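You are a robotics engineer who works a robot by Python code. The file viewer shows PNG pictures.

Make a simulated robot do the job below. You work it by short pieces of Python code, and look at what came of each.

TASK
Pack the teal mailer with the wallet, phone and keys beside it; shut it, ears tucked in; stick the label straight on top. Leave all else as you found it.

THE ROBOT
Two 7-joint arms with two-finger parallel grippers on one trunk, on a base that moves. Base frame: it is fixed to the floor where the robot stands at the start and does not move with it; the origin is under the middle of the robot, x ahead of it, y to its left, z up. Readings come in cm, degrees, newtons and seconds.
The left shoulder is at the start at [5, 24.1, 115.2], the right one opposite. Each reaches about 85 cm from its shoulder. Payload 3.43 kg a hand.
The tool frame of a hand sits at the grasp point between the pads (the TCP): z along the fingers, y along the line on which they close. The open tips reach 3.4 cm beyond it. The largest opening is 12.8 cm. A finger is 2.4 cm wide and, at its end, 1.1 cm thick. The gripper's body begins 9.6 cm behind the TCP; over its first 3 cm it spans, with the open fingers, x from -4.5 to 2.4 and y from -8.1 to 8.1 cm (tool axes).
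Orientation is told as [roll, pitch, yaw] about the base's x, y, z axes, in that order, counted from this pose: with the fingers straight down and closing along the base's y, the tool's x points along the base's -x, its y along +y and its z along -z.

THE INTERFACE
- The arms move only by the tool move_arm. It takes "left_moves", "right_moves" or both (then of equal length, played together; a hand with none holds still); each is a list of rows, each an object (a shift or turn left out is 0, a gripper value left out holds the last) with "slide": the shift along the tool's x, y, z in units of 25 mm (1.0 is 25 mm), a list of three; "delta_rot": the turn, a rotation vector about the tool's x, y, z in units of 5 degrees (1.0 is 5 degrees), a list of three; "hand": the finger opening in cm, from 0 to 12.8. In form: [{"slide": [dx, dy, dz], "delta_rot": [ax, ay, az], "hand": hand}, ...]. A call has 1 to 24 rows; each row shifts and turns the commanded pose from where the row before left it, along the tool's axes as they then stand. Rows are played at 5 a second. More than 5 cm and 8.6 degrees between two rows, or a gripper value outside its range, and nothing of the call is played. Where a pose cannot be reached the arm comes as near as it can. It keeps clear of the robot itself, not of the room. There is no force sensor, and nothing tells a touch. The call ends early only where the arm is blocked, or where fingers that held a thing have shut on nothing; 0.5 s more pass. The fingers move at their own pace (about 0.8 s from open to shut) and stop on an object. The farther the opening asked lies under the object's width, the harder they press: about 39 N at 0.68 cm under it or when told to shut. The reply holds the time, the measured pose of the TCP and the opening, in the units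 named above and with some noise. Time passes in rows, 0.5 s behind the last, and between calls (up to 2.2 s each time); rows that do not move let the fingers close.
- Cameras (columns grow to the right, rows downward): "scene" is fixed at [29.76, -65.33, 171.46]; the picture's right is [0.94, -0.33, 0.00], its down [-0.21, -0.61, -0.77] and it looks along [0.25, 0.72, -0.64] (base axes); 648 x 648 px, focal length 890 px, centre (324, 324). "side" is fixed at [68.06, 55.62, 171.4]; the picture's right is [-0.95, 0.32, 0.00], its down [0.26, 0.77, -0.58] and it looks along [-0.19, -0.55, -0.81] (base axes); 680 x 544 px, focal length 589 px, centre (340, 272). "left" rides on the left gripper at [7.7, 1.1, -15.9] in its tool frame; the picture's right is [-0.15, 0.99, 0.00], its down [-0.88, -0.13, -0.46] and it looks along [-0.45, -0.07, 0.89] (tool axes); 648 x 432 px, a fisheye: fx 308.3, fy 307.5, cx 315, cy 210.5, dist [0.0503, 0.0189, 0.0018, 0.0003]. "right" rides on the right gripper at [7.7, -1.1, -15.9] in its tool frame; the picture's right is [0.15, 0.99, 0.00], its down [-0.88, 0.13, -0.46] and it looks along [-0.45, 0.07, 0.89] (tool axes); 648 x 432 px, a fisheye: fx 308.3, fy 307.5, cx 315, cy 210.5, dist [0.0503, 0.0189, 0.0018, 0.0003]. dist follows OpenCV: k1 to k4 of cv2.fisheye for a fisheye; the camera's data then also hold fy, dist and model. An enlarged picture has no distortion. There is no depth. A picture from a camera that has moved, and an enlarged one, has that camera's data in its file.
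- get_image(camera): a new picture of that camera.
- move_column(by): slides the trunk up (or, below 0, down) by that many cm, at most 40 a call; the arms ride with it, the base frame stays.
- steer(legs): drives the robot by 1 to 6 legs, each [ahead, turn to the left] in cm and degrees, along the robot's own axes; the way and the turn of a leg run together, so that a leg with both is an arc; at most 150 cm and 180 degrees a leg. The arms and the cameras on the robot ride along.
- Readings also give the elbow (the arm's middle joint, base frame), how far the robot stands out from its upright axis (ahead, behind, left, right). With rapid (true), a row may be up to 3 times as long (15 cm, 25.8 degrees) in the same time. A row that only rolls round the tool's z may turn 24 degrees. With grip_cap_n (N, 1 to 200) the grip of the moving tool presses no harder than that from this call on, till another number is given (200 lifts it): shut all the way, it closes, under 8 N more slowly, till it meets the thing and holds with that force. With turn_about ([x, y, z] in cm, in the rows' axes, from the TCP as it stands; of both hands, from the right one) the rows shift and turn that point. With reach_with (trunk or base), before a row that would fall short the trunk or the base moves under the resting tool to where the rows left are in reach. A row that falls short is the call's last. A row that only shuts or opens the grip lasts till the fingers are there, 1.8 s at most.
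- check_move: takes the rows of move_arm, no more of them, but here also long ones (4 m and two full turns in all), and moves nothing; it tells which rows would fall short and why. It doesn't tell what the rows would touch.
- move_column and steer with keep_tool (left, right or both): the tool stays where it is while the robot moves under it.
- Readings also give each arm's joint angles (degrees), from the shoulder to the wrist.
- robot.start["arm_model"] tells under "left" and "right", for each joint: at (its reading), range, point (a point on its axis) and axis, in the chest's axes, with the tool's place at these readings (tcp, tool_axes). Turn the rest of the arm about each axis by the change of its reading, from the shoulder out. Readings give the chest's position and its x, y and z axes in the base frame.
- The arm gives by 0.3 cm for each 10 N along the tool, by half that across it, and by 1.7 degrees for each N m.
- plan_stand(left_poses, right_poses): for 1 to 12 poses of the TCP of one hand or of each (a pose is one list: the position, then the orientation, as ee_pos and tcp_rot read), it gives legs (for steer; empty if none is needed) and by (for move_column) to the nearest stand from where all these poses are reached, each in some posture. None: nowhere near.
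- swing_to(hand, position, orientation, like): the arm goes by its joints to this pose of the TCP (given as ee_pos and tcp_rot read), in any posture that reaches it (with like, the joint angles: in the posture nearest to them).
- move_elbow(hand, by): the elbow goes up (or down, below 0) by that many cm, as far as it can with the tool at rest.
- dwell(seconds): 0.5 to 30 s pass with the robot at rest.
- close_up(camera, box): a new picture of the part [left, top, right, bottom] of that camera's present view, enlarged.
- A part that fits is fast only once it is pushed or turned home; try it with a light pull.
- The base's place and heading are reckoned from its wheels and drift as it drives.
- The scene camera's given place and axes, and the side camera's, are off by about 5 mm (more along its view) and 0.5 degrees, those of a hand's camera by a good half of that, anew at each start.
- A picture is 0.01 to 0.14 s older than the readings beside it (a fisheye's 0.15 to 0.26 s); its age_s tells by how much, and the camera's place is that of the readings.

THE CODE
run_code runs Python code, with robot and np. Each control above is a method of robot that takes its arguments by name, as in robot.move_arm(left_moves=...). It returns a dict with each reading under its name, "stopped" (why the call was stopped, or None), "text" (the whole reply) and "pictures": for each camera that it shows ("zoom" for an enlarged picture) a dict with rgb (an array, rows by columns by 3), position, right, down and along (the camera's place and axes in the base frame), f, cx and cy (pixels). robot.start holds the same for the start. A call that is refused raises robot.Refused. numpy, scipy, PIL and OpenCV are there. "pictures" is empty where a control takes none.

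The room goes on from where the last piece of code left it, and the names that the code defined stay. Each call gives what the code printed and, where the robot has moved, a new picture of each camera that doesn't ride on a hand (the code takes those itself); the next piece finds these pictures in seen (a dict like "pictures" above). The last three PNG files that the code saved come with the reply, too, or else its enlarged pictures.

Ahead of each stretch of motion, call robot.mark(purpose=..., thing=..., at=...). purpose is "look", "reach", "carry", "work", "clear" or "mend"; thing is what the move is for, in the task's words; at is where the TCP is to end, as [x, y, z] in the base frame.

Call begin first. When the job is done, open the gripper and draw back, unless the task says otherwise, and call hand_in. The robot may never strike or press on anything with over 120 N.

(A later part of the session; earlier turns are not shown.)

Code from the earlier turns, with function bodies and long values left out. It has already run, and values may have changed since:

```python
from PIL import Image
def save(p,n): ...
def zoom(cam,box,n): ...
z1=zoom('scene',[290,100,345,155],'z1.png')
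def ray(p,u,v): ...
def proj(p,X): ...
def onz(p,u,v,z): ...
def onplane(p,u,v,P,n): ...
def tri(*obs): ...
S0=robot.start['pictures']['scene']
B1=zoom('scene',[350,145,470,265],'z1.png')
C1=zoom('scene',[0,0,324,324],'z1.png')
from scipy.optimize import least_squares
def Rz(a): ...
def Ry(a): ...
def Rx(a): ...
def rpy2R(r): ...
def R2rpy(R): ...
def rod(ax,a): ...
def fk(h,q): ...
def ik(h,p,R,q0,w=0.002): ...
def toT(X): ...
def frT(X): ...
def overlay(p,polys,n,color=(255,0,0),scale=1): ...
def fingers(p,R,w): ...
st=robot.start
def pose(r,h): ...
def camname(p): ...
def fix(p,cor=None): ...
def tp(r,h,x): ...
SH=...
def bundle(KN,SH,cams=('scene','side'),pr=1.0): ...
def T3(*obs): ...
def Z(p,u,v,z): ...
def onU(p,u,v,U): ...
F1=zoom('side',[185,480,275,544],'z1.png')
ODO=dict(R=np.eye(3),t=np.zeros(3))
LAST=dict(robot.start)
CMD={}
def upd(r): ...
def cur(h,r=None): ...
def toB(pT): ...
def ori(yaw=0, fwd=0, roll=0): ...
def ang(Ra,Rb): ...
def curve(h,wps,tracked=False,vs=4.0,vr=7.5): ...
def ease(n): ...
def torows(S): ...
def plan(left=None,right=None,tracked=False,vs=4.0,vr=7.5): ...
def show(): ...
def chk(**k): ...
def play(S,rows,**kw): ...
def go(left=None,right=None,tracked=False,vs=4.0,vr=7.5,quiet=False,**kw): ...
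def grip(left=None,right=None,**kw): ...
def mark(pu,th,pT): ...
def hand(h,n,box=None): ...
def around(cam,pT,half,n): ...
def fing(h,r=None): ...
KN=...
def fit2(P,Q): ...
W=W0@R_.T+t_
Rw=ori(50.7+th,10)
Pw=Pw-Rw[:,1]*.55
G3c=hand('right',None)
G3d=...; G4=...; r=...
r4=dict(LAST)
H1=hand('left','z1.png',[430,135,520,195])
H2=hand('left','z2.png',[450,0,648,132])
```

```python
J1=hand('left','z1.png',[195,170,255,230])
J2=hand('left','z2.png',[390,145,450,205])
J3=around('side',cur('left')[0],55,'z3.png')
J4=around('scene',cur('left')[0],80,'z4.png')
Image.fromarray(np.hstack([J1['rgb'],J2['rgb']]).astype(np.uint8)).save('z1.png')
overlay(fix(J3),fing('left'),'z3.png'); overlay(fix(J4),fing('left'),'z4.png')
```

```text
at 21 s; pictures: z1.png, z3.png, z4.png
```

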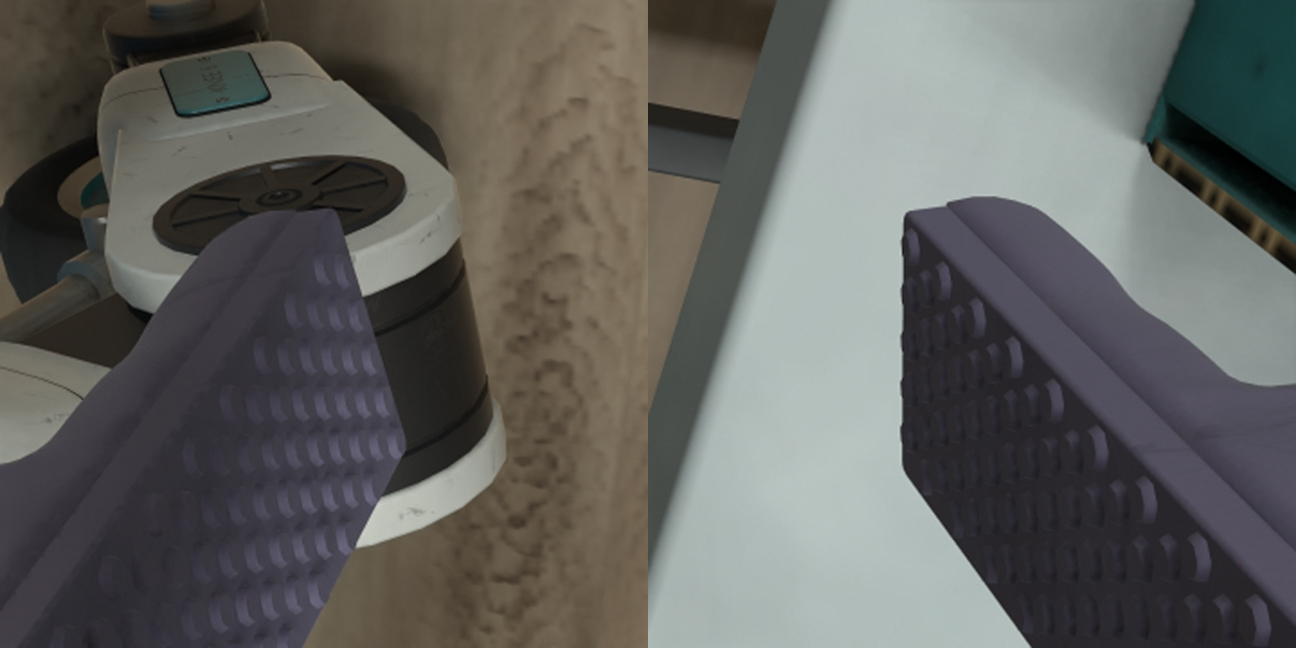

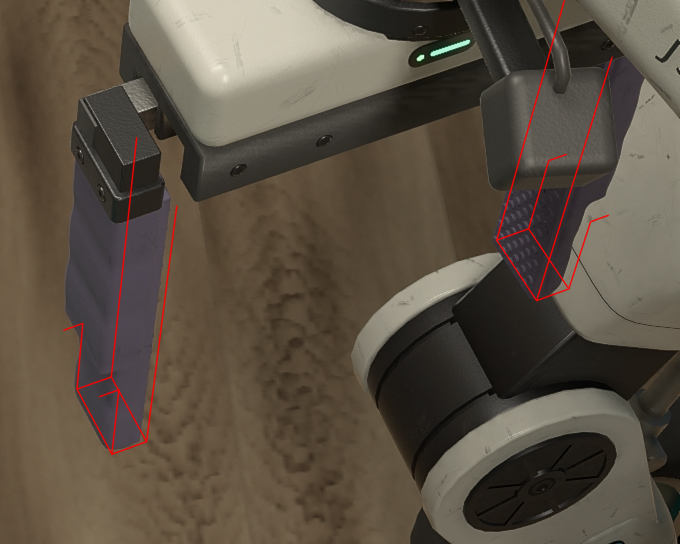

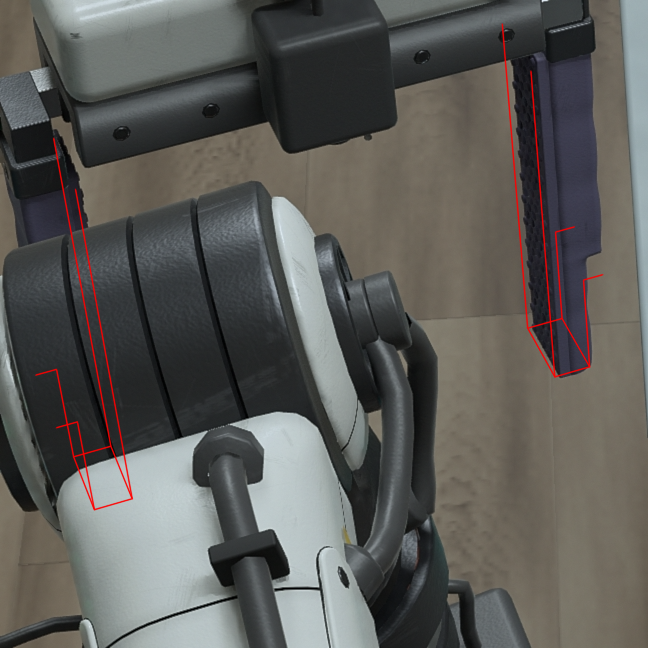

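```python
KN+=[(J1,334,209,tp(r4,'left',[1.2,-6.4,3.4]),.04),(J1,405,450,tp(r4,'left',[-1.2,-6.4,3.4]),.04),(J2,905-648,212,tp(r4,'left',[1.2,6.4,3.4]),.04),(J2,903-648,466,tp(r4,'left',[-1.2,6.4,3.4]),.04),
(J3,496,239,tp(r4,'left',[-1.2,-6.4,3.4])),(J3,537,300,tp(r4,'left',[1.2,-6.4,3.4])),(J4,557,376,tp(r4,'left',[-1.2,6.4,3.4]))]
SH['FR'].append((H1,226,403)); SH['FL'].append((H2,277,272)); SH['BL'].append((H2,528,348))
bundle(KN,SH,('scene','side','right','left'))
for k in('FR','FL','BR','BL','tc','flapL','flapR'): print(k,T3(*SH[k]))
PH=np.array([Z(H2,266,213,86.85),Z(H2,372,229,86.85),Z(S0,325.5,242.5,86.85),Z(S0,283.3,247.3,86.85)]); print(PH,PH.mean(0))
print('rack plate',Z(H2,372,295,87),Z(H2,535,0,87))
mark('carry','wallet',[49,37,109])
r=upd(robot.move_column(by=6)); print(r['stopped'])
r=upd(robot.steer(legs=[[14,74.5],[38,0],[3,-88.8]])); print(r['text']); CMD.clear(); show()
```

```text
cost 30.033066230870862 {'scene': array([-0.61, -0.07,  0.15,  0.8 ,  0.54,  0.28]), 'side': array([ 0.21,  0.1 ,  0.45,  0.25,  0.12, -0.03]), 'left': array([-0.23, -0.33,  0.02,  0.01, -0.1 , -0.23]), 'right': array([-0.3 , -0.21,  0.53,  0.16, -0.16, -0.07])}
FR (array([49.98, 24.92, 93.21]), [0.05, 0.06, 0.08])
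FL (array([50.14, 47.3 , 93.22]), [0.01, 0.06, 0.05])
BR (array([64.34, 24.84, 93.26]), [0.09, 0.09])
BL (array([64.46, 47.15, 93.3 ]), [0.08, 0.05, 0.07])
tc (array([45.31,  2.91, 85.96]), [0.02, 0.02])
flapL (array([ 64.43,  46.88, 114.35]), [0.01, 0.01])
flapR (array([ 64.33,  25.3 , 114.34]), [0.0, 0.0])
[[51.88 53.17 86.85]
 [58.37 53.69 86.85]
 [57.45 69.06 86.85]
 [50.25 68.33 86.85]] [54.48 61.06 86.85]
rack plate [60.28 51.29 87.  ] [60.54 61.24 87.  ]
None
t: 31.3
left_ee_pos: [67.66, 50.01, 109.02]
left_tcp_rot: [0.0, 0.0, -99.9]
left_gripper_width: 12.82
left_joint angles: [99.3, 37.5, -79.8, 108.3, 102.2, -102.5, -13.0]
left_elbow: [64.15, 79.0, 125.5]
right_ee_pos: [58.33, 24.36, 109.04]
right_tcp_rot: [0.1, -9.8, -14.1]
right_gripper_width: 8.75
right_joint angles: [99.3, 38.9, -77.1, 122.1, 96.4, -100.9, 83.9]
right_elbow: [43.27, -2.2, 125.43]
trunk travel left (down, up): [-38.2, 1.9]
robot x, y, heading: [24.67, 46.14, -14.0]
stands out: [49.1, 28.0, 47.7, 48.4]
chest position: [24.45, 46.19, 121.1]
chest axes: [[0.9702, -0.2424, 0.0002], [0.2424, 0.9702, -0.0001], [-0.0002, 0.0001, 1.0]]
left [ 53.32  65.08 109.02] [  0.    0.  -85.7] w 12.82 q [99.3, 37.5, -79.8, 108.3, 102.2, -102.5, -13.0] elb [ 42.81  92.32 125.5 ] 
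right [ 50.57  37.92 109.04] [ 0.1 -9.8  0.1] w 8.75 q [99.3, 38.9, -77.1, 122.1, 96.4, -100.9, 83.9] elb [ 42.49   8.48 125.43] 
t 31.3 base [24.67, 46.14, -14.0] chest [24.45, 46.19, 121.1] out [49.1, 28.0, 47.7, 48.4]
at 31 s; pictures: scene, side
```

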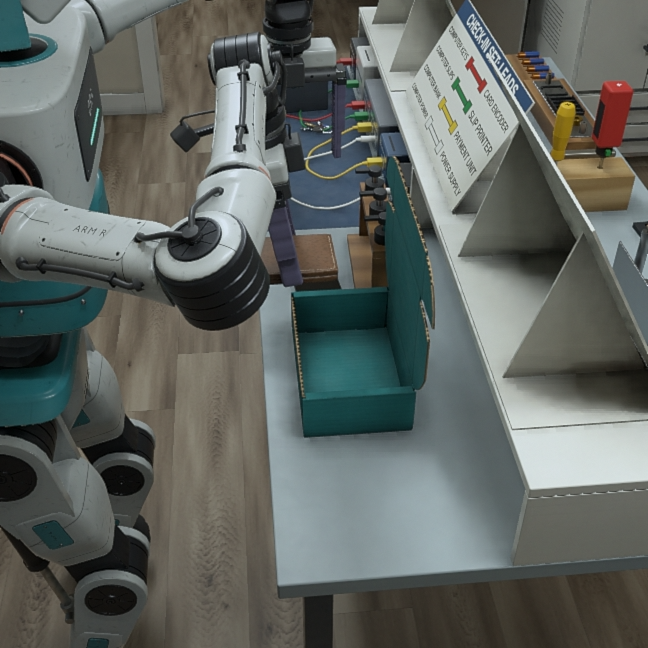

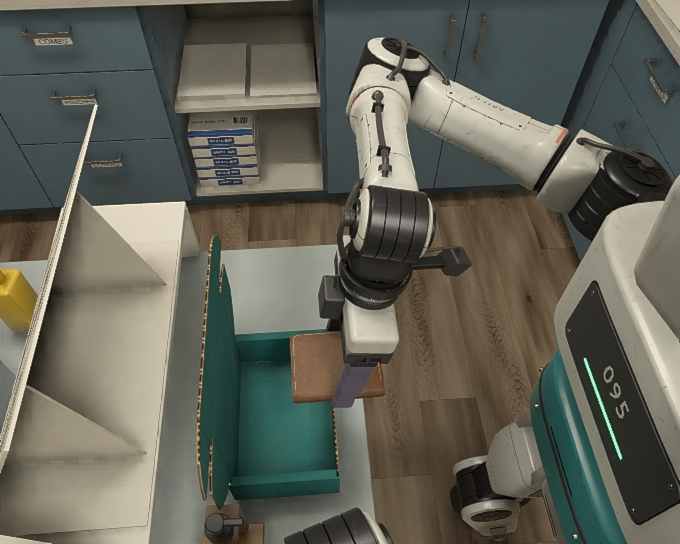

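```python
r5=dict(LAST)
K1=around('scene',cur('right')[0]+[0,0,-2],50,'z1.png'); overlay(fix(K1),fing('right'),'z1.png')
K2=around('scene',cur('left')[0]+[4,0,-2],40,'z2.png'); overlay(fix(K2),fing('left'),'z2.png')
Image.fromarray(np.hstack([np.array(Image.open(n)) for n in('z1.png','z2.png')])).save('z1.png')
K3=around('side',cur('right')[0]+[0,0,-2],50,'z3.png'); overlay(fix(K3),fing('right'),'z3.png')
K4=hand('left',None); overlay(fix(K4),fing('left')+[frT(PH[[0,1,2,3,0]])],'z4.png',scale=2)
```

```text
at 31 s; pictures: z1.png, z3.png, z4.png
```

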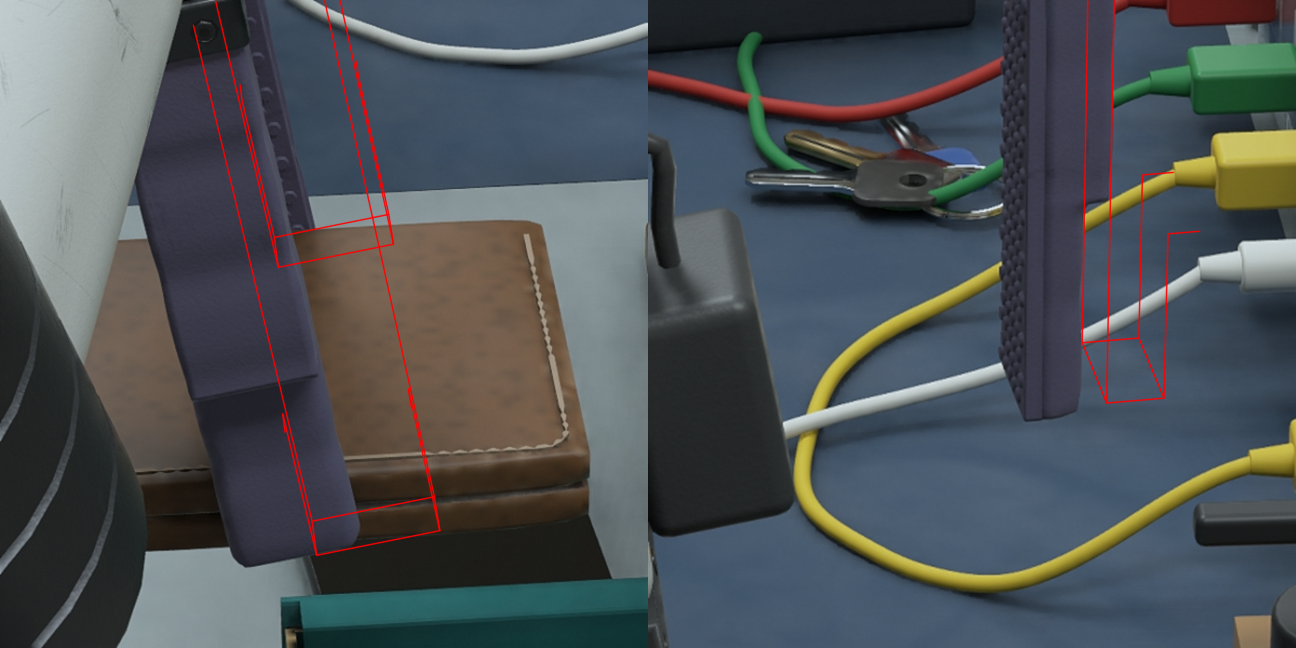

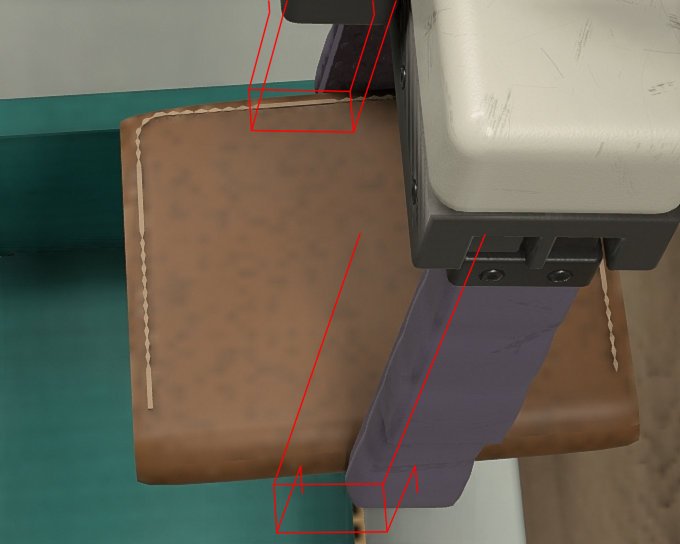

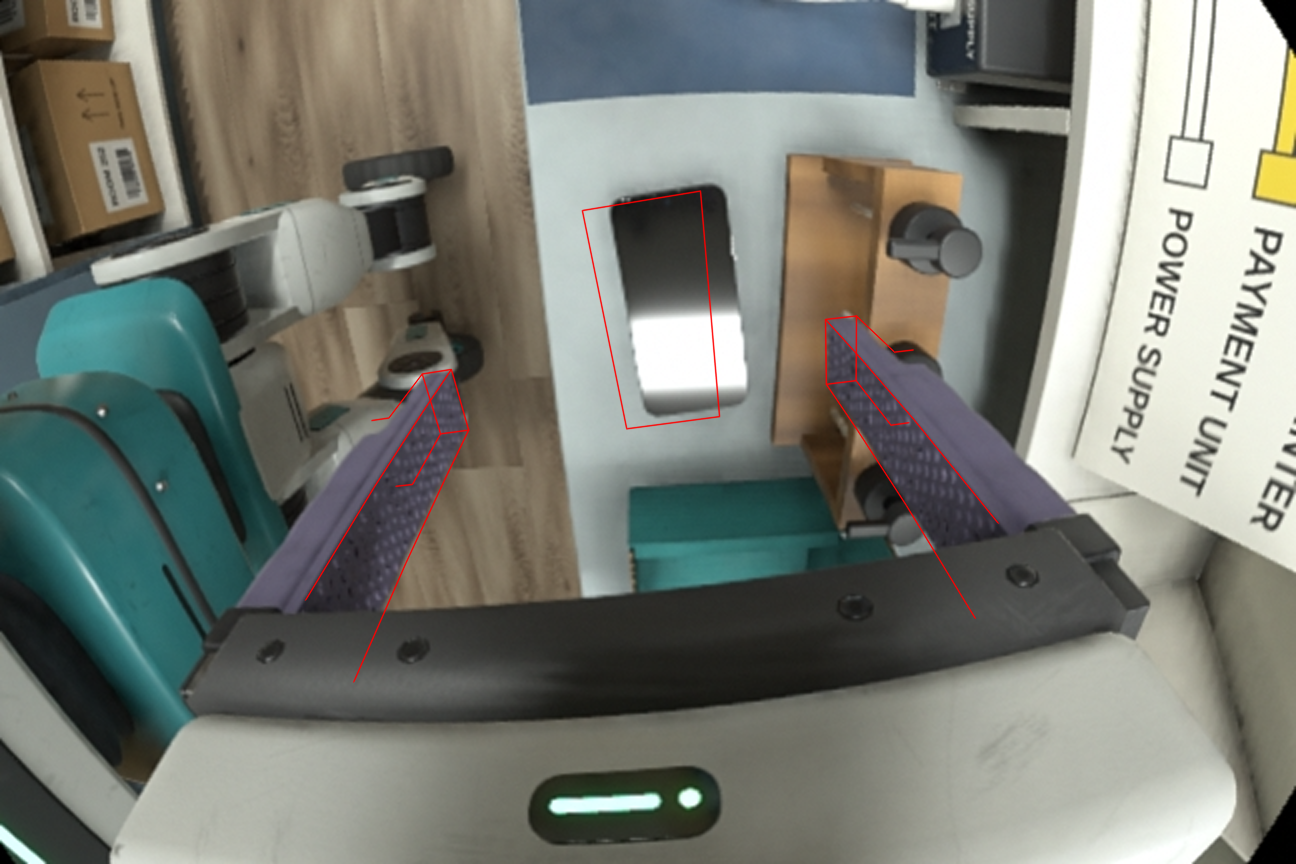

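```python
OB=[(K1,302,556,tp(r5,'right',[0,-5.42,3.35])),(K2,1025-648,420,tp(r5,'left',[-1.2,6.4,3.4])),(K3,405,507,tp(r5,'right',[0,5.42,3.35]))]
def fitodo(OB):
    c=np.array([60,30,0.])
    def mk(x): R=Rz(x[3]); return R,c-R@c+x[:3]
    def f(x):
        R,t=mk(x); res=[x[2]/.05,x[3]/1.0]
        for p,u,v,X in OB:
            o,d=ray(fix(p),u,v); res+=list(np.cross(R@X+t-o,d)/.08)
        return res
    s=least_squares(f,np.zeros(4)); ODO['R'],ODO['t']=mk(s.x); print('odo',s.x,s.cost)
fitodo(OB); show()
K5=hand('left',None,[270,75,410,215]); overlay(fix(K5),[frT(PH[[0,1,2,3,0]])],'z1.png')
K4=hand('left',None)
print('edge',Z(K4,260.5,2,86),Z(K4,291,298,86),[Z(S0,u,v,86) for u,v in [(278,586),(256,233),(245,69)]])
print('wallet',T3((K1,526,235),(K3,150,408)),T3((K1,589,447),(K3,121,120)))
K6=hand('right',None)
zt=T3((K1,526,235),(K3,150,408))[0][2]
print([Z(K6,u,v,zt-.15) for u,v in [(259,107),(409,130),(365,262),(253,248)]], Z(K3,616,370,zt))
save(K6,'z2.png')
```

```text
odo [-1.6  -0.01 -0.01  0.13] 0.5582622435864385
left [ 51.73  64.69 109.01] [  0.     0.   -85.57] w 12.82 q [99.3, 37.5, -79.8, 108.3, 102.2, -102.5, -13.0] elb [ 41.15  91.91 125.49] 
right [ 49.04  37.53 109.03] [ 0.1  -9.8   0.23] w 8.75 q [99.3, 38.9, -77.1, 122.1, 96.4, -100.9, 83.9] elb [ 41.02   8.06 125.42] 
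t 31.3 base [24.67, 46.14, -14.0] chest [24.45, 46.19, 121.1] out [49.1, 28.0, 47.7, 48.4]
edge [46.01 80.78 86.  ] [45.33 36.4  86.  ] [array([45.3 ,  2.89, 86.  ]), array([45.88, 74.42, 86.  ]), array([ 46.27, 144.14,  86.  ])]
wallet (array([ 54.88,  40.81, 106.95]), [0.01, 0.01]) (array([ 55.31,  33.58, 106.83]), [0.01, 0.01])
[array([ 44.21,  33.41, 106.8 ]), array([ 44.17,  41.76, 106.8 ]), array([ 54.75,  41.79, 106.8 ]), array([ 54.76,  33.42, 106.8 ])] [ 44.77  40.7  106.95]
at 31 s; pictures: z1.png, z2.png
```

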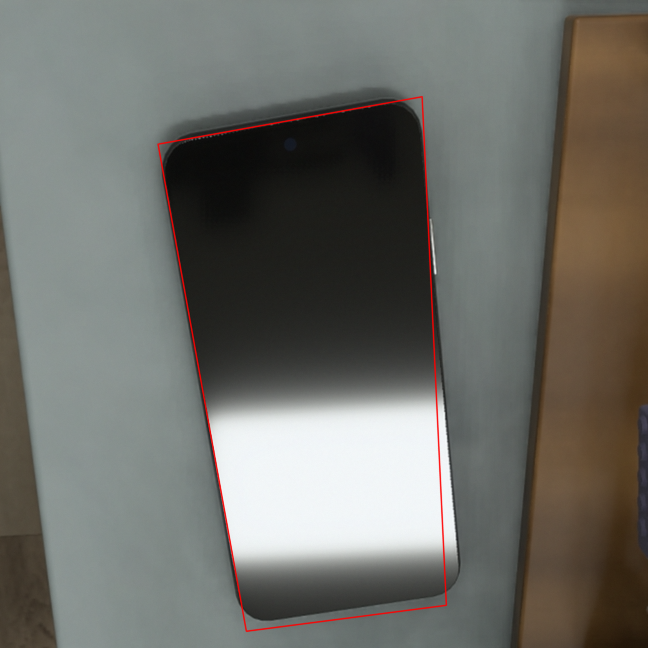

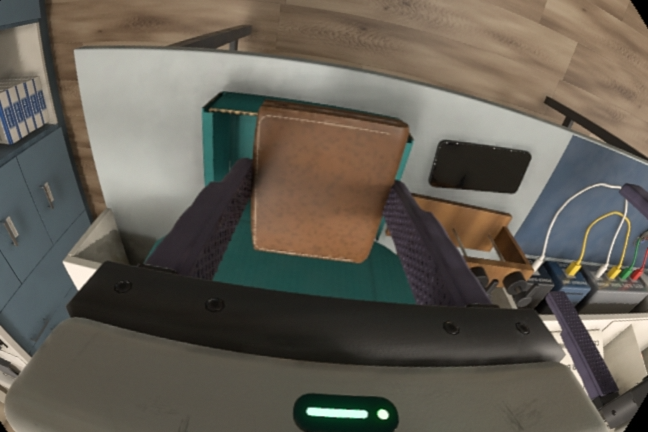

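```python
PH=np.array([Z(K5,u,v,86.85) for u,v in [(241,625),(461,590),(421,96),(158,143)]]); print(PH,PH.mean(0),[np.degrees(np.arctan2(*(PH[i]-PH[i-1])[[1,0]])) for i in range(4)],[np.linalg.norm(PH[i]-PH[i-1]) for i in range(4)])
print('nozzles',T3((K4,446,124),(B1,30,135)),T3((K4,423,266),(B1,77,390),(F1,441,375)))
p4,R4=pose(r4,'left')
def intool(p,u,v,P,R,axis,val):
    X=onplane(fix(p),u,v,P+R[:,axis]*val,R[:,axis]); return R.T@(X-P)
print('rail',intool(J4,85,166,p4,R4,2,-9.6),intool(J4,545,55,p4,R4,2,-9.6),intool(J3,196,201,p4,R4,2,-9.6))
print('housing',intool(J3,212,145,p4,R4,0,2.2),intool(J3,190,90,p4,R4,0,2.2))
print('small box',intool(J4,285,152,p4,R4,0,-4.5),intool(J4,397,126,p4,R4,0,-4.5),intool(J4,275,45,p4,R4,0,-4.5))
print('cam box',intool(J3,495,190,p4,R4,2,-15.9),intool(J3,613,178,p4,R4,2,-15.9))
print('cam extents',[intool(C1,u,v,*pose(st,'left'),1,1.1) for u,v in [(52,365),(78,402),(108,385),(90,343)]])
print('wrist',[intool(C1,u,v,*pose(st,'left'),1,0) for u,v in [(174,375),(301,365),(146,250),(292,235),(225,185)]])
print('phone z',T3((K5,290,144),(zz:=zoom('scene',[270,150,430,310],'/tmp/x.png'),141,389)))
```

```text
[[51.71 53.41 86.85]
 [58.82 54.21 86.85]
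 [57.42 69.09 86.85]
 [50.25 68.36 86.85]] [54.55 61.27 86.85] [np.float64(-84.40552588954165), np.float64(6.4293152405259955), np.float64(95.3938925114219), np.float64(-174.2244770732601)] [np.float64(15.02261400558972), np.float64(7.1592349844623895), np.float64(14.941179407456046), np.float64(7.210817136512701)]
nozzles (array([ 62.1 ,  67.86, 101.17]), [0.03, 0.03]) (array([ 61.47,  53.74, 101.23]), [0.09, 0.06, 0.07])
rail [-2.42 -6.28 -9.6 ] [-2.72  6.33 -9.6 ] [ 2.27  6.51 -9.6 ]
housing [  2.2    6.23 -11.66] [  2.2    7.04 -14.19]
small box [ -4.5   -1.46 -10.02] [-4.5   1.58 -9.92] [ -4.5   -1.35 -13.46]
cam box [  8.57   2.74 -15.9 ] [  9.29   0.14 -15.9 ]
cam extents [array([  9.55,   1.1 , -17.84]), array([  8.68,   1.1 , -15.37]), array([  6.94,   1.1 , -16.08]), array([  7.39,   1.1 , -18.76])]
wrist [array([  3.45,   0.  , -16.61]), array([ -3.43,  -0.  , -15.88]), array([  3.66,  -0.  , -24.06]), array([ -3.9 ,  -0.  , -23.65]), array([ -0.84,  -0.  , -26.94])]
phone z (array([53.84, 68.12, 87.  ]), [0.01, 0.01])
at 31 s; pictures: x.png
```

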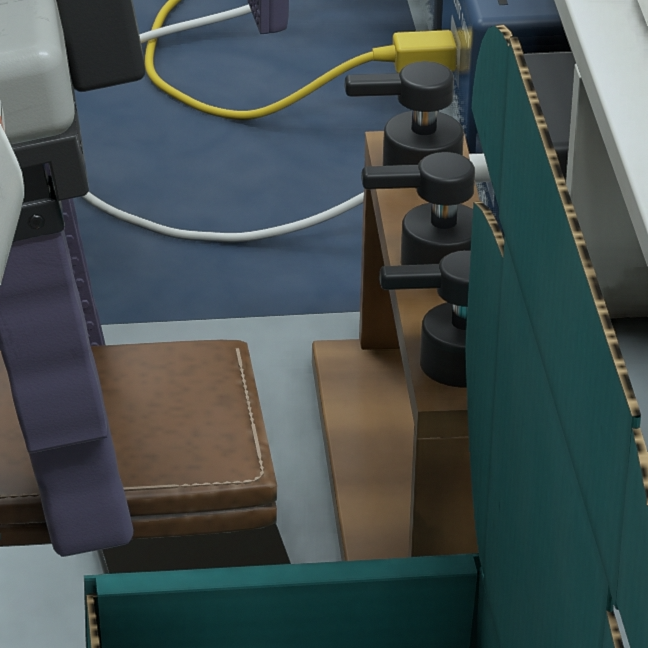

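```python
Rp=ori(-0.3,10); Pp=np.array([56.4,36.05,90.35])
mark('carry','wallet',Pp)
r=go(right=[([55.0,36.4,102.5],Rp),([56.3,36.05,97.5],Rp),(Pp,Rp)],vs=3)
around('side',[57,36,90],75,'z1.png'); _=hand('right','z2.png')
```

```text
left [ 51.76  64.66 108.99] [  0.     0.   -85.57] w 12.82 q [99.2, 37.5, -79.8, 108.3, 102.1, -102.5, -13.1] elb [ 41.15  91.91 125.49] 
right [56.47 35.94 90.38] [ -0.1  -10.1   -0.37] w 8.78 q [79.7, 39.2, -91.6, 110.0, 69.9, -82.2, 73.1] elb [ 40.86   8.33 116.53] ('err', array([ 0.07, -0.11,  0.03]), np.float64(0.2))
t 33.6 base [24.68, 46.14, -14.0] chest [24.48, 46.17, 121.14] out [49.1, 28.0, 47.7, 48.0]
at 34 s; pictures: scene, side, z1.png, z2.png
```

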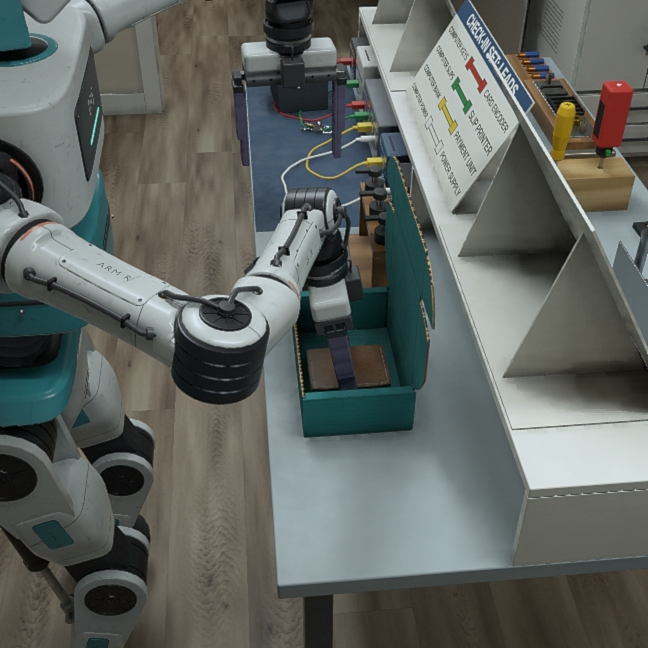

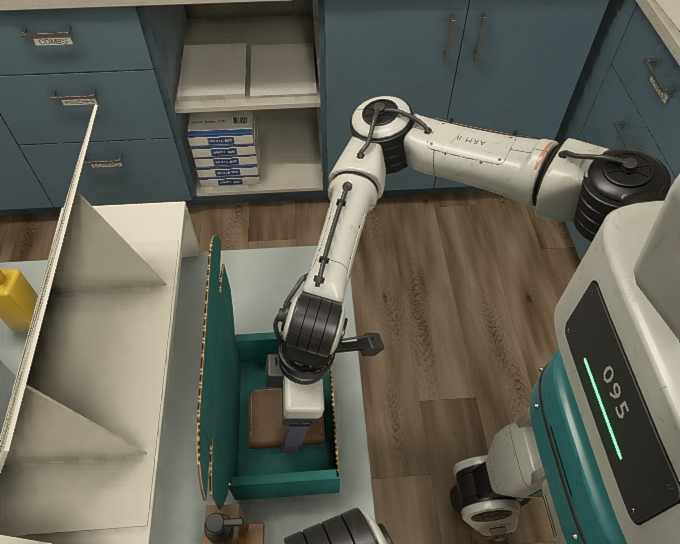

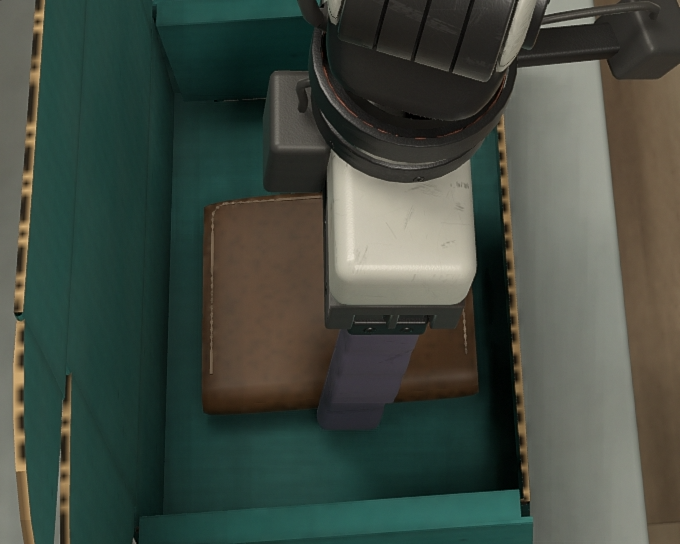

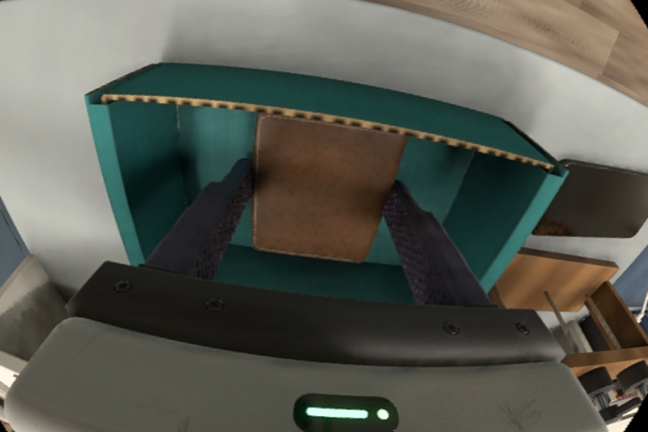

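```python
M1=hand('right',None,[70,75,130,135]); M2=hand('right',None,[525,145,585,205]); r6=dict(LAST)
mark('clear','wallet',[55,12,102])
grip(right=10.5)
Rph=Ry(-1)@ori(-84.5); Pph=np.array([54.55,61.25,86.25])-Rph[:,2]*3.4
mark('reach','phone',Pph)
r=go(right=[([55.3,36,98.5],None),([54.5,29,101.5],ori(10,8)),([55,12,102],ori(40,4),5)],left=[([53.8,62,102],Rph,8.9),(Pph+[0,0,2.2],Rph,8.9)],vs=3.5)
N1=hand('left',None); overlay(fix(N1),fing('left')+[frT(PH[[0,1,2,3,0]])],'z1.png',scale=1.5)
N2=around('scene',[56,61,94],70,'z2.png')
Image.fromarray(np.hstack([M1['rgb'],M2['rgb']]).astype(np.uint8)).save('z3.png')
```

```text
grip 12.82 10.45 None
left [54.51 61.28 91.88] [  1.     0.   -84.67] w 8.88 q [83.5, 31.3, -92.0, 103.4, 82.3, -85.7, -12.4] elb [ 42.71  89.06 117.87] ('err', array([0.02, 0.03, 0.03]), np.float64(0.2))
right [ 54.81  12.1  101.92] [ 0.1  -4.3  40.03] w 4.94 q [88.8, 72.8, -80.4, 103.8, 92.4, -94.1, -8.6] elb [ 27.1   -2.71 121.05] ('err', array([-0.19,  0.1 , -0.08]), np.float64(0.3))
t 37.1 base [24.68, 46.14, -14.0] chest [24.58, 46.24, 120.95] out [50.2, 28.0, 44.2, 59.4]
at 37 s; pictures: scene, side, z1.png, z2.png, z3.png
```

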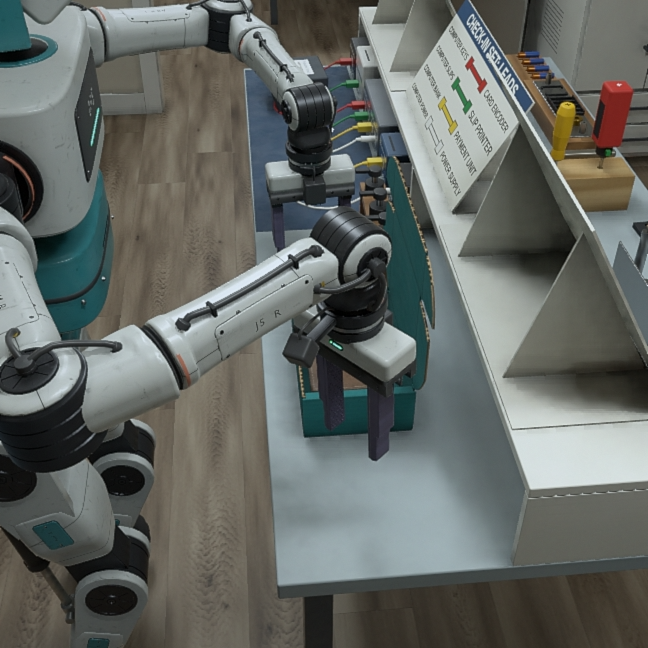

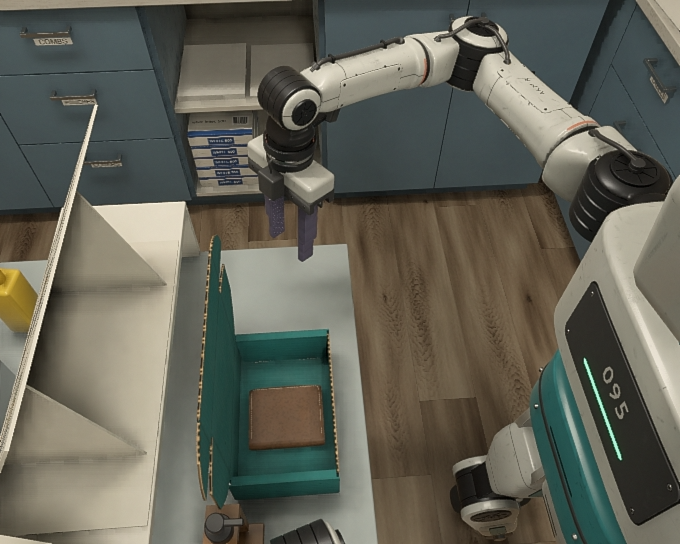

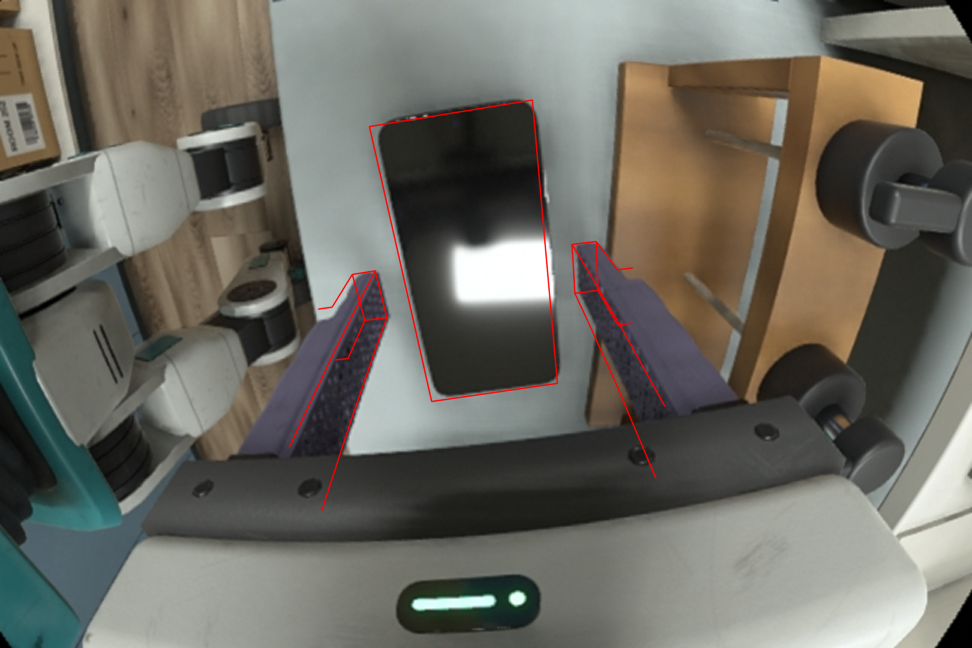

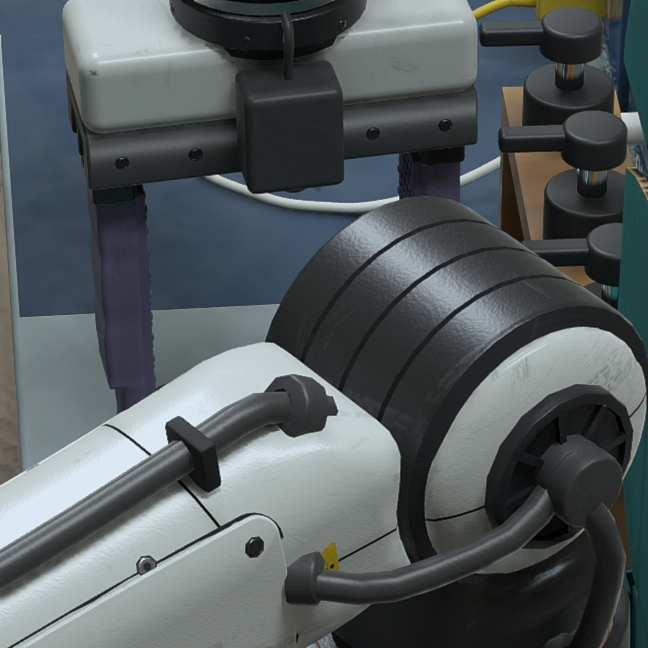

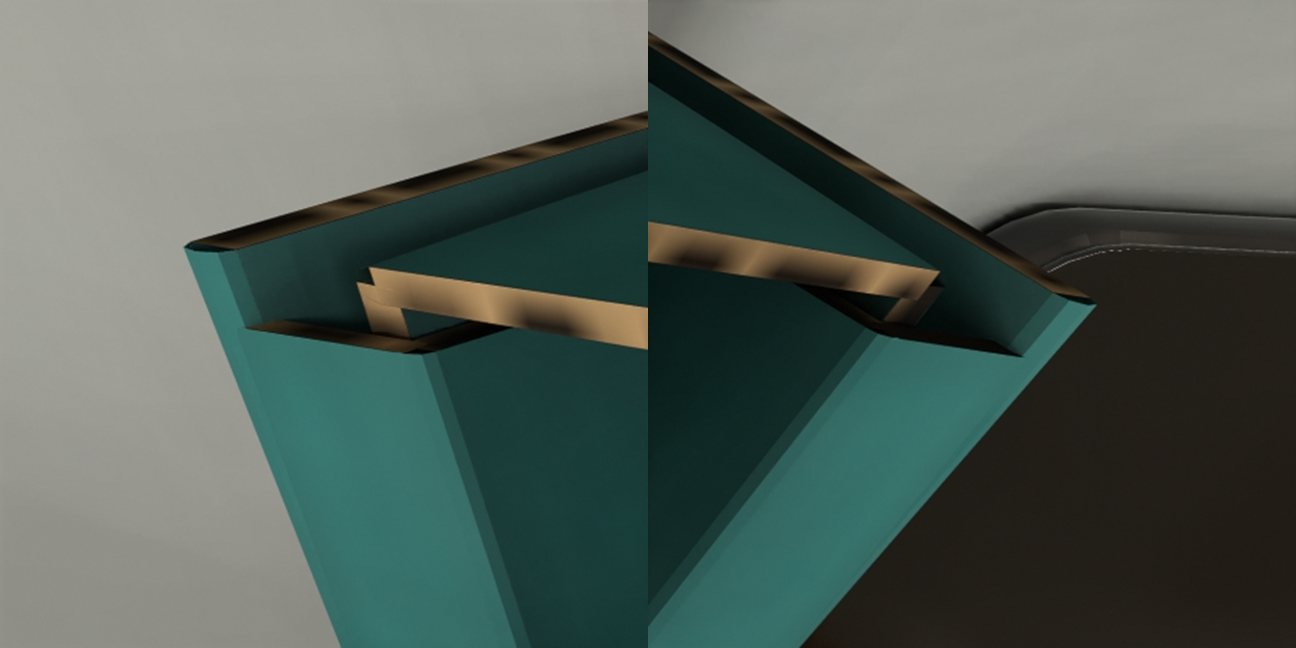

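```python
Pph=Pph+[0.1,0,-0.05]
r=go(left=[(Pph,Rph)],vs=1.5)
N1=hand('left',None); overlay(fix(N1),fing('left')+[frT(PH[[0,1,2,3,0]])],'z1.png',scale=1.5)
```

```text
left [54.73 61.18 89.55] [  1.    -0.1  -84.67] w 8.88 q [81.1, 30.8, -93.3, 102.0, 79.8, -83.7, -12.9] elb [ 42.97  88.63 116.4 ] ('err', array([ 0.14, -0.07, -0.05]), np.float64(0.2))
right [ 54.84  12.09 101.93] [ 0.3  -4.1  40.13] w 4.94 q [88.9, 72.8, -80.4, 103.7, 92.4, -94.2, -8.7] elb [ 27.1   -2.71 121.05] ('err', array([-0.16,  0.09, -0.07]), np.float64(0.4))
t 38.1 base [24.68, 46.14, -14.0] chest [24.59, 46.24, 120.95] out [50.4, 28.0, 44.1, 59.4]
at 38 s; pictures: scene, side, z1.png
```

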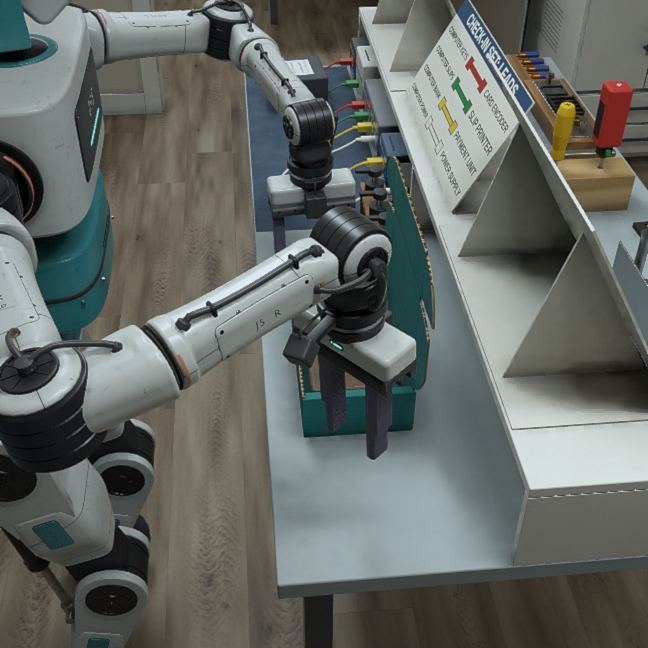

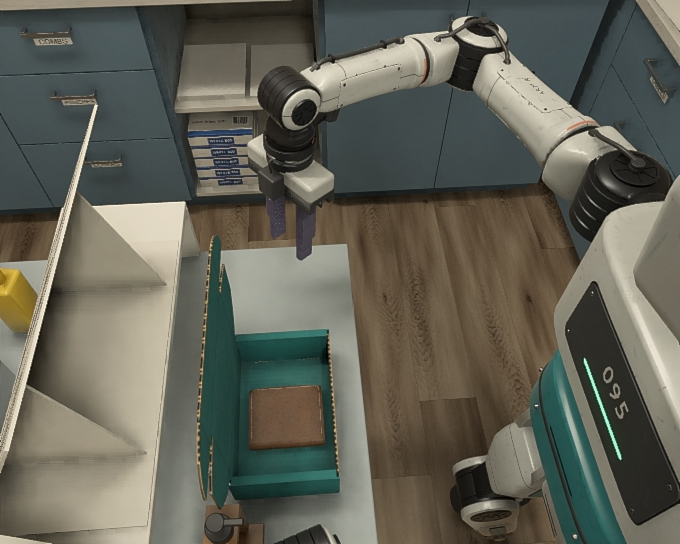

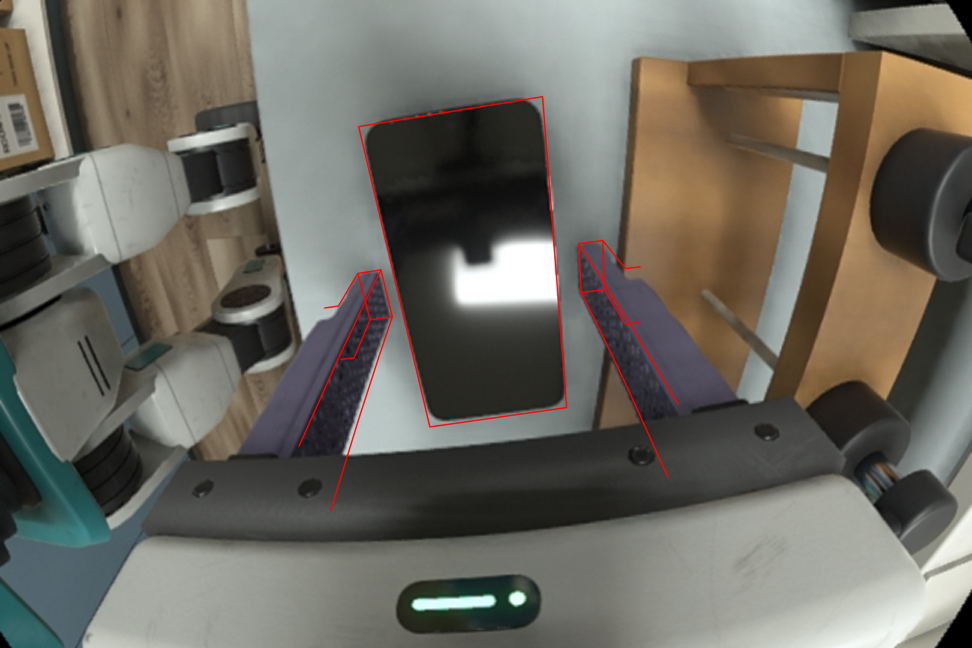

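```python
r=grip(left=0,grip_cap_n=25)
if 6.7<r['left_gripper_width']<7.6:
    Rq=Ry(-1)@ori(-90.4); Pq=np.array([56.8,36.05,91.9])
    mark('carry','phone',Pq)
    r=go(left=[([54.2,61,95],Rph),([54.3,55,100.5],None),([55.8,41,101],Rq),([56.7,36.05,98.3],Rq)],vs=3.3,tracked=True)
    N1=hand('left','z1.png'); around('side',[57,36,90],75,'z2.png')
    print(robot.get_image(camera='left')['text'])
```

```text
grip 7.26 4.94 None
left [56.72 36.25 98.24] [  1.1   -0.1  -90.37] w 7.26 q [90.1, -16.3, -88.1, 55.9, 88.0, -91.2, -18.6] elb [ 45.11  64.31 121.25] ('err', array([ 0.02,  0.2 , -0.06]), np.float64(0.1))
right [ 54.84  12.1  101.93] [ 0.3  -4.1  40.13] w 4.94 q [88.9, 72.8, -80.3, 103.7, 92.5, -94.3, -8.7] elb [ 27.1   -2.71 121.05] ('err', array([-0.16,  0.1 , -0.07]), np.float64(0.4))
t 42.2 base [24.68, 46.14, -14.0] chest [24.41, 46.22, 121.01] out [52.1, 28.0, 30.4, 59.4]
taken
at 42 s; pictures: scene, side, z1.png, z2.png
```

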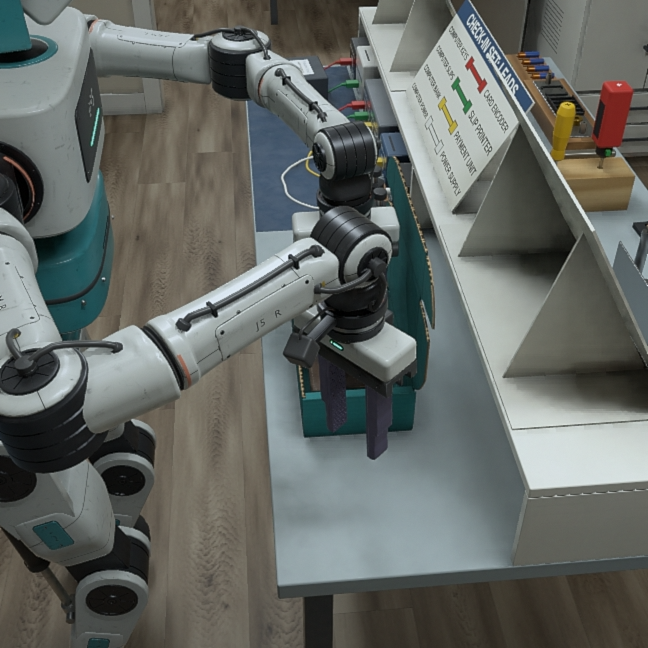

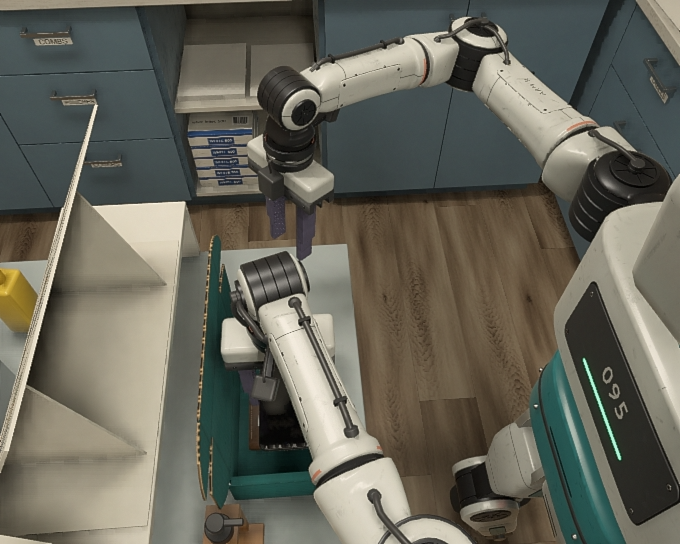

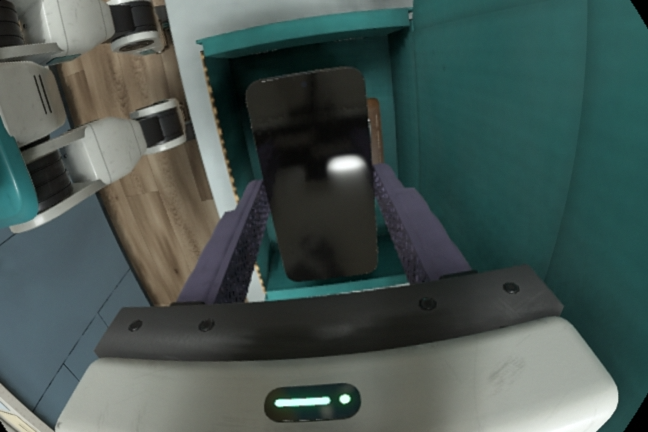

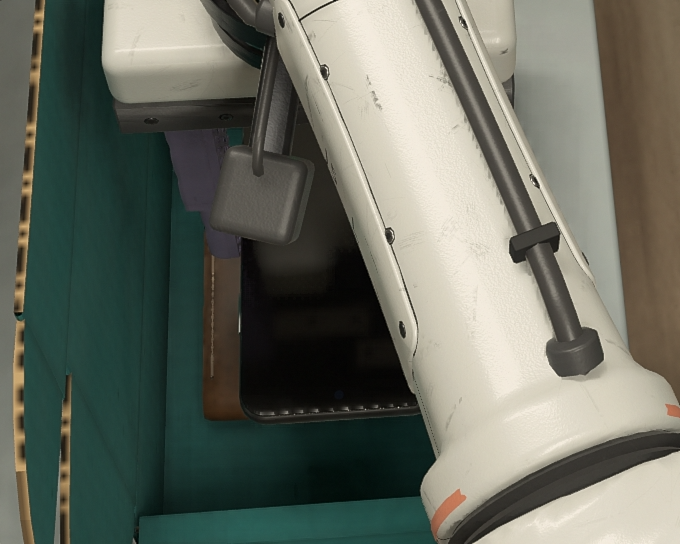

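```python
r=go(left=[(Pq-[0,0,.08],Rq)],vs=2,tracked=True)
N1=hand('left','z1.png')
for n,(u,v,z) in dict(greytip=(118,335,87.2),greyhead=(338,340,87.3),greyhole=(360,338,87.3),goldtip=(175,275,86.7),redhead=(360,305,86.8),bluehead=(420,303,86.4),bluetip=(320,248,86.3),ring=(440,355,86.6),greenA=(130,130,86.3),greenB=(150,295,86.3),greenC=(390,360,86.3),red=(260,240,86.3),yellow=(320,560,86.3)).items(): print(n,Z(z1,u,v,z))
print('sign',Z(S0,454,211,99.3),Z(S0,412,83,99.3))
```

```text
left [56.74 36.06 91.9 ] [  1.1   -0.2  -90.37] w 7.26 q [83.8, -16.9, -92.9, 54.2, 84.7, -85.2, -19.2] elb [ 44.87  63.67 118.03] ('err', array([-0.06,  0.01,  0.08]), np.float64(0.2))
right [ 54.84  12.09 101.91] [ 0.3  -4.1  40.13] w 4.94 q [88.7, 72.8, -80.5, 103.8, 92.3, -94.0, -8.7] elb [ 27.    -2.64 121.11] ('err', array([-0.16,  0.09, -0.09]), np.float64(0.4))
t 43.7 base [24.68, 46.14, -14.0] chest [24.54, 46.24, 121.16] out [52.2, 28.0, 30.4, 59.4]
greytip [ 56.48 110.5   87.2 ]
greyhead [ 60.25 109.75  87.3 ]
greyhole [ 60.64 109.78  87.3 ]
goldtip [ 57.74 113.68  86.7 ]
redhead [ 60.86 112.02  86.8 ]
bluehead [ 62.   112.78  86.4 ]
bluetip [ 60.46 115.28  86.3 ]
ring [ 62.1  110.39  86.6 ]
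greenA [ 57.48 120.3   86.3 ]
greenB [ 57.29 113.75  86.3 ]
greenC [ 61.27 110.87  86.3 ]
red [ 59.43 115.69  86.3 ]
yellow [ 59.35 103.7   86.3 ]
sign [75.82 57.25 99.3 ] [ 77.65 103.36  99.3 ]
at 44 s; pictures: scene, side, z1.png
```

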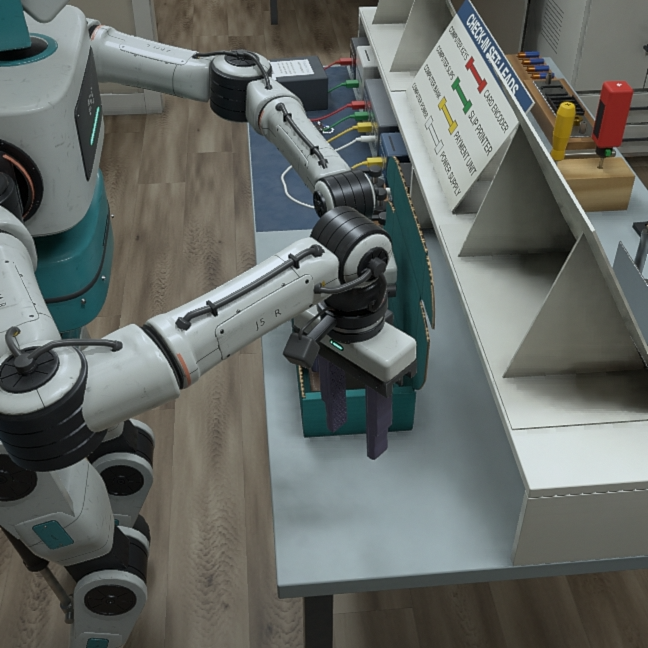

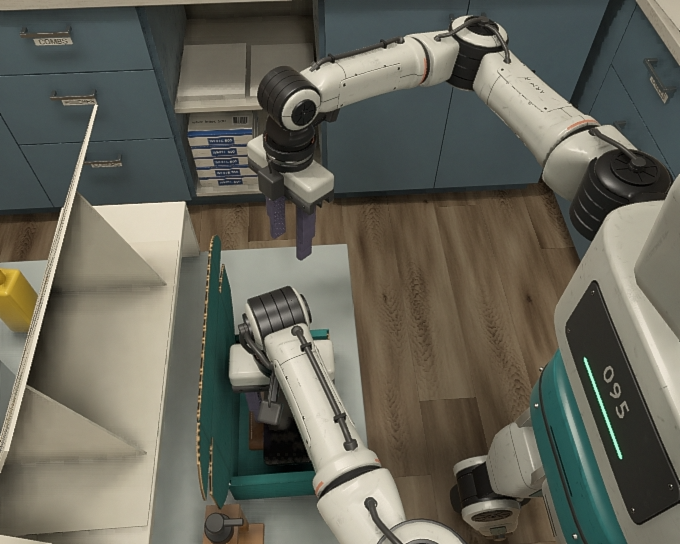

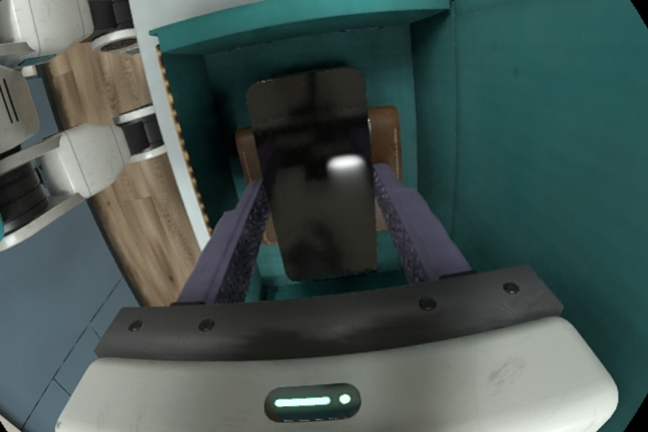

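```python
mark('clear','phone',[56,37,99])
grip(left=8.5)
Rk=ori(-20)
wp=[([56.5,36.3,98.5],None),([54,44,101.5],None),([52.5,62,102],ori(-72)),([54,88,101.5],ori(-42),6.5),([59.6,110.8,96.5],Rk,6)]
mark('reach','keys',[60.5,111.3,89.7])
r=go(left=wp,tracked=True,vs=4.3)
O1=hand('left','z1.png'); 
def hzoom(h,pT,half,n):
    p=hand(h,None); u,v=proj(fix(p),frT(pT)); u=np.clip(u,half,648-half); v=np.clip(v,half,432-half)
    return hand(h,n,[float(u-half),float(v-half),float(u+half),float(v+half)])
O2=hzoom('left',[60,112,86.5],65,'z2.png')
O3=around('side',[57,36,90],75,'z3.png')
```

```text
grip 8.48 4.94 None
left [ 59.27 111.07  96.46] [ -0.1    0.2  -19.67] w 6.17 q [85.9, 64.3, -85.5, 50.2, 88.2, -89.7, -34.2] elb [ 31.   101.87 120.26] ('err', array([-0.33,  0.27, -0.04]), np.float64(0.4))
right [ 54.82  12.08 101.95] [ 0.3  -4.1  40.13] w 4.94 q [88.7, 72.8, -80.5, 103.8, 92.3, -94.0, -8.7] elb [ 27.    -2.64 121.11] ('err', array([-0.18,  0.08, -0.05]), np.float64(0.4))
t 49.3 base [24.68, 46.14, -14.0] chest [24.52, 46.24, 121.18] out [53.5, 28.0, 67.4, 59.4]
at 49 s; pictures: scene, side, z1.png, z2.png, z3.png
```

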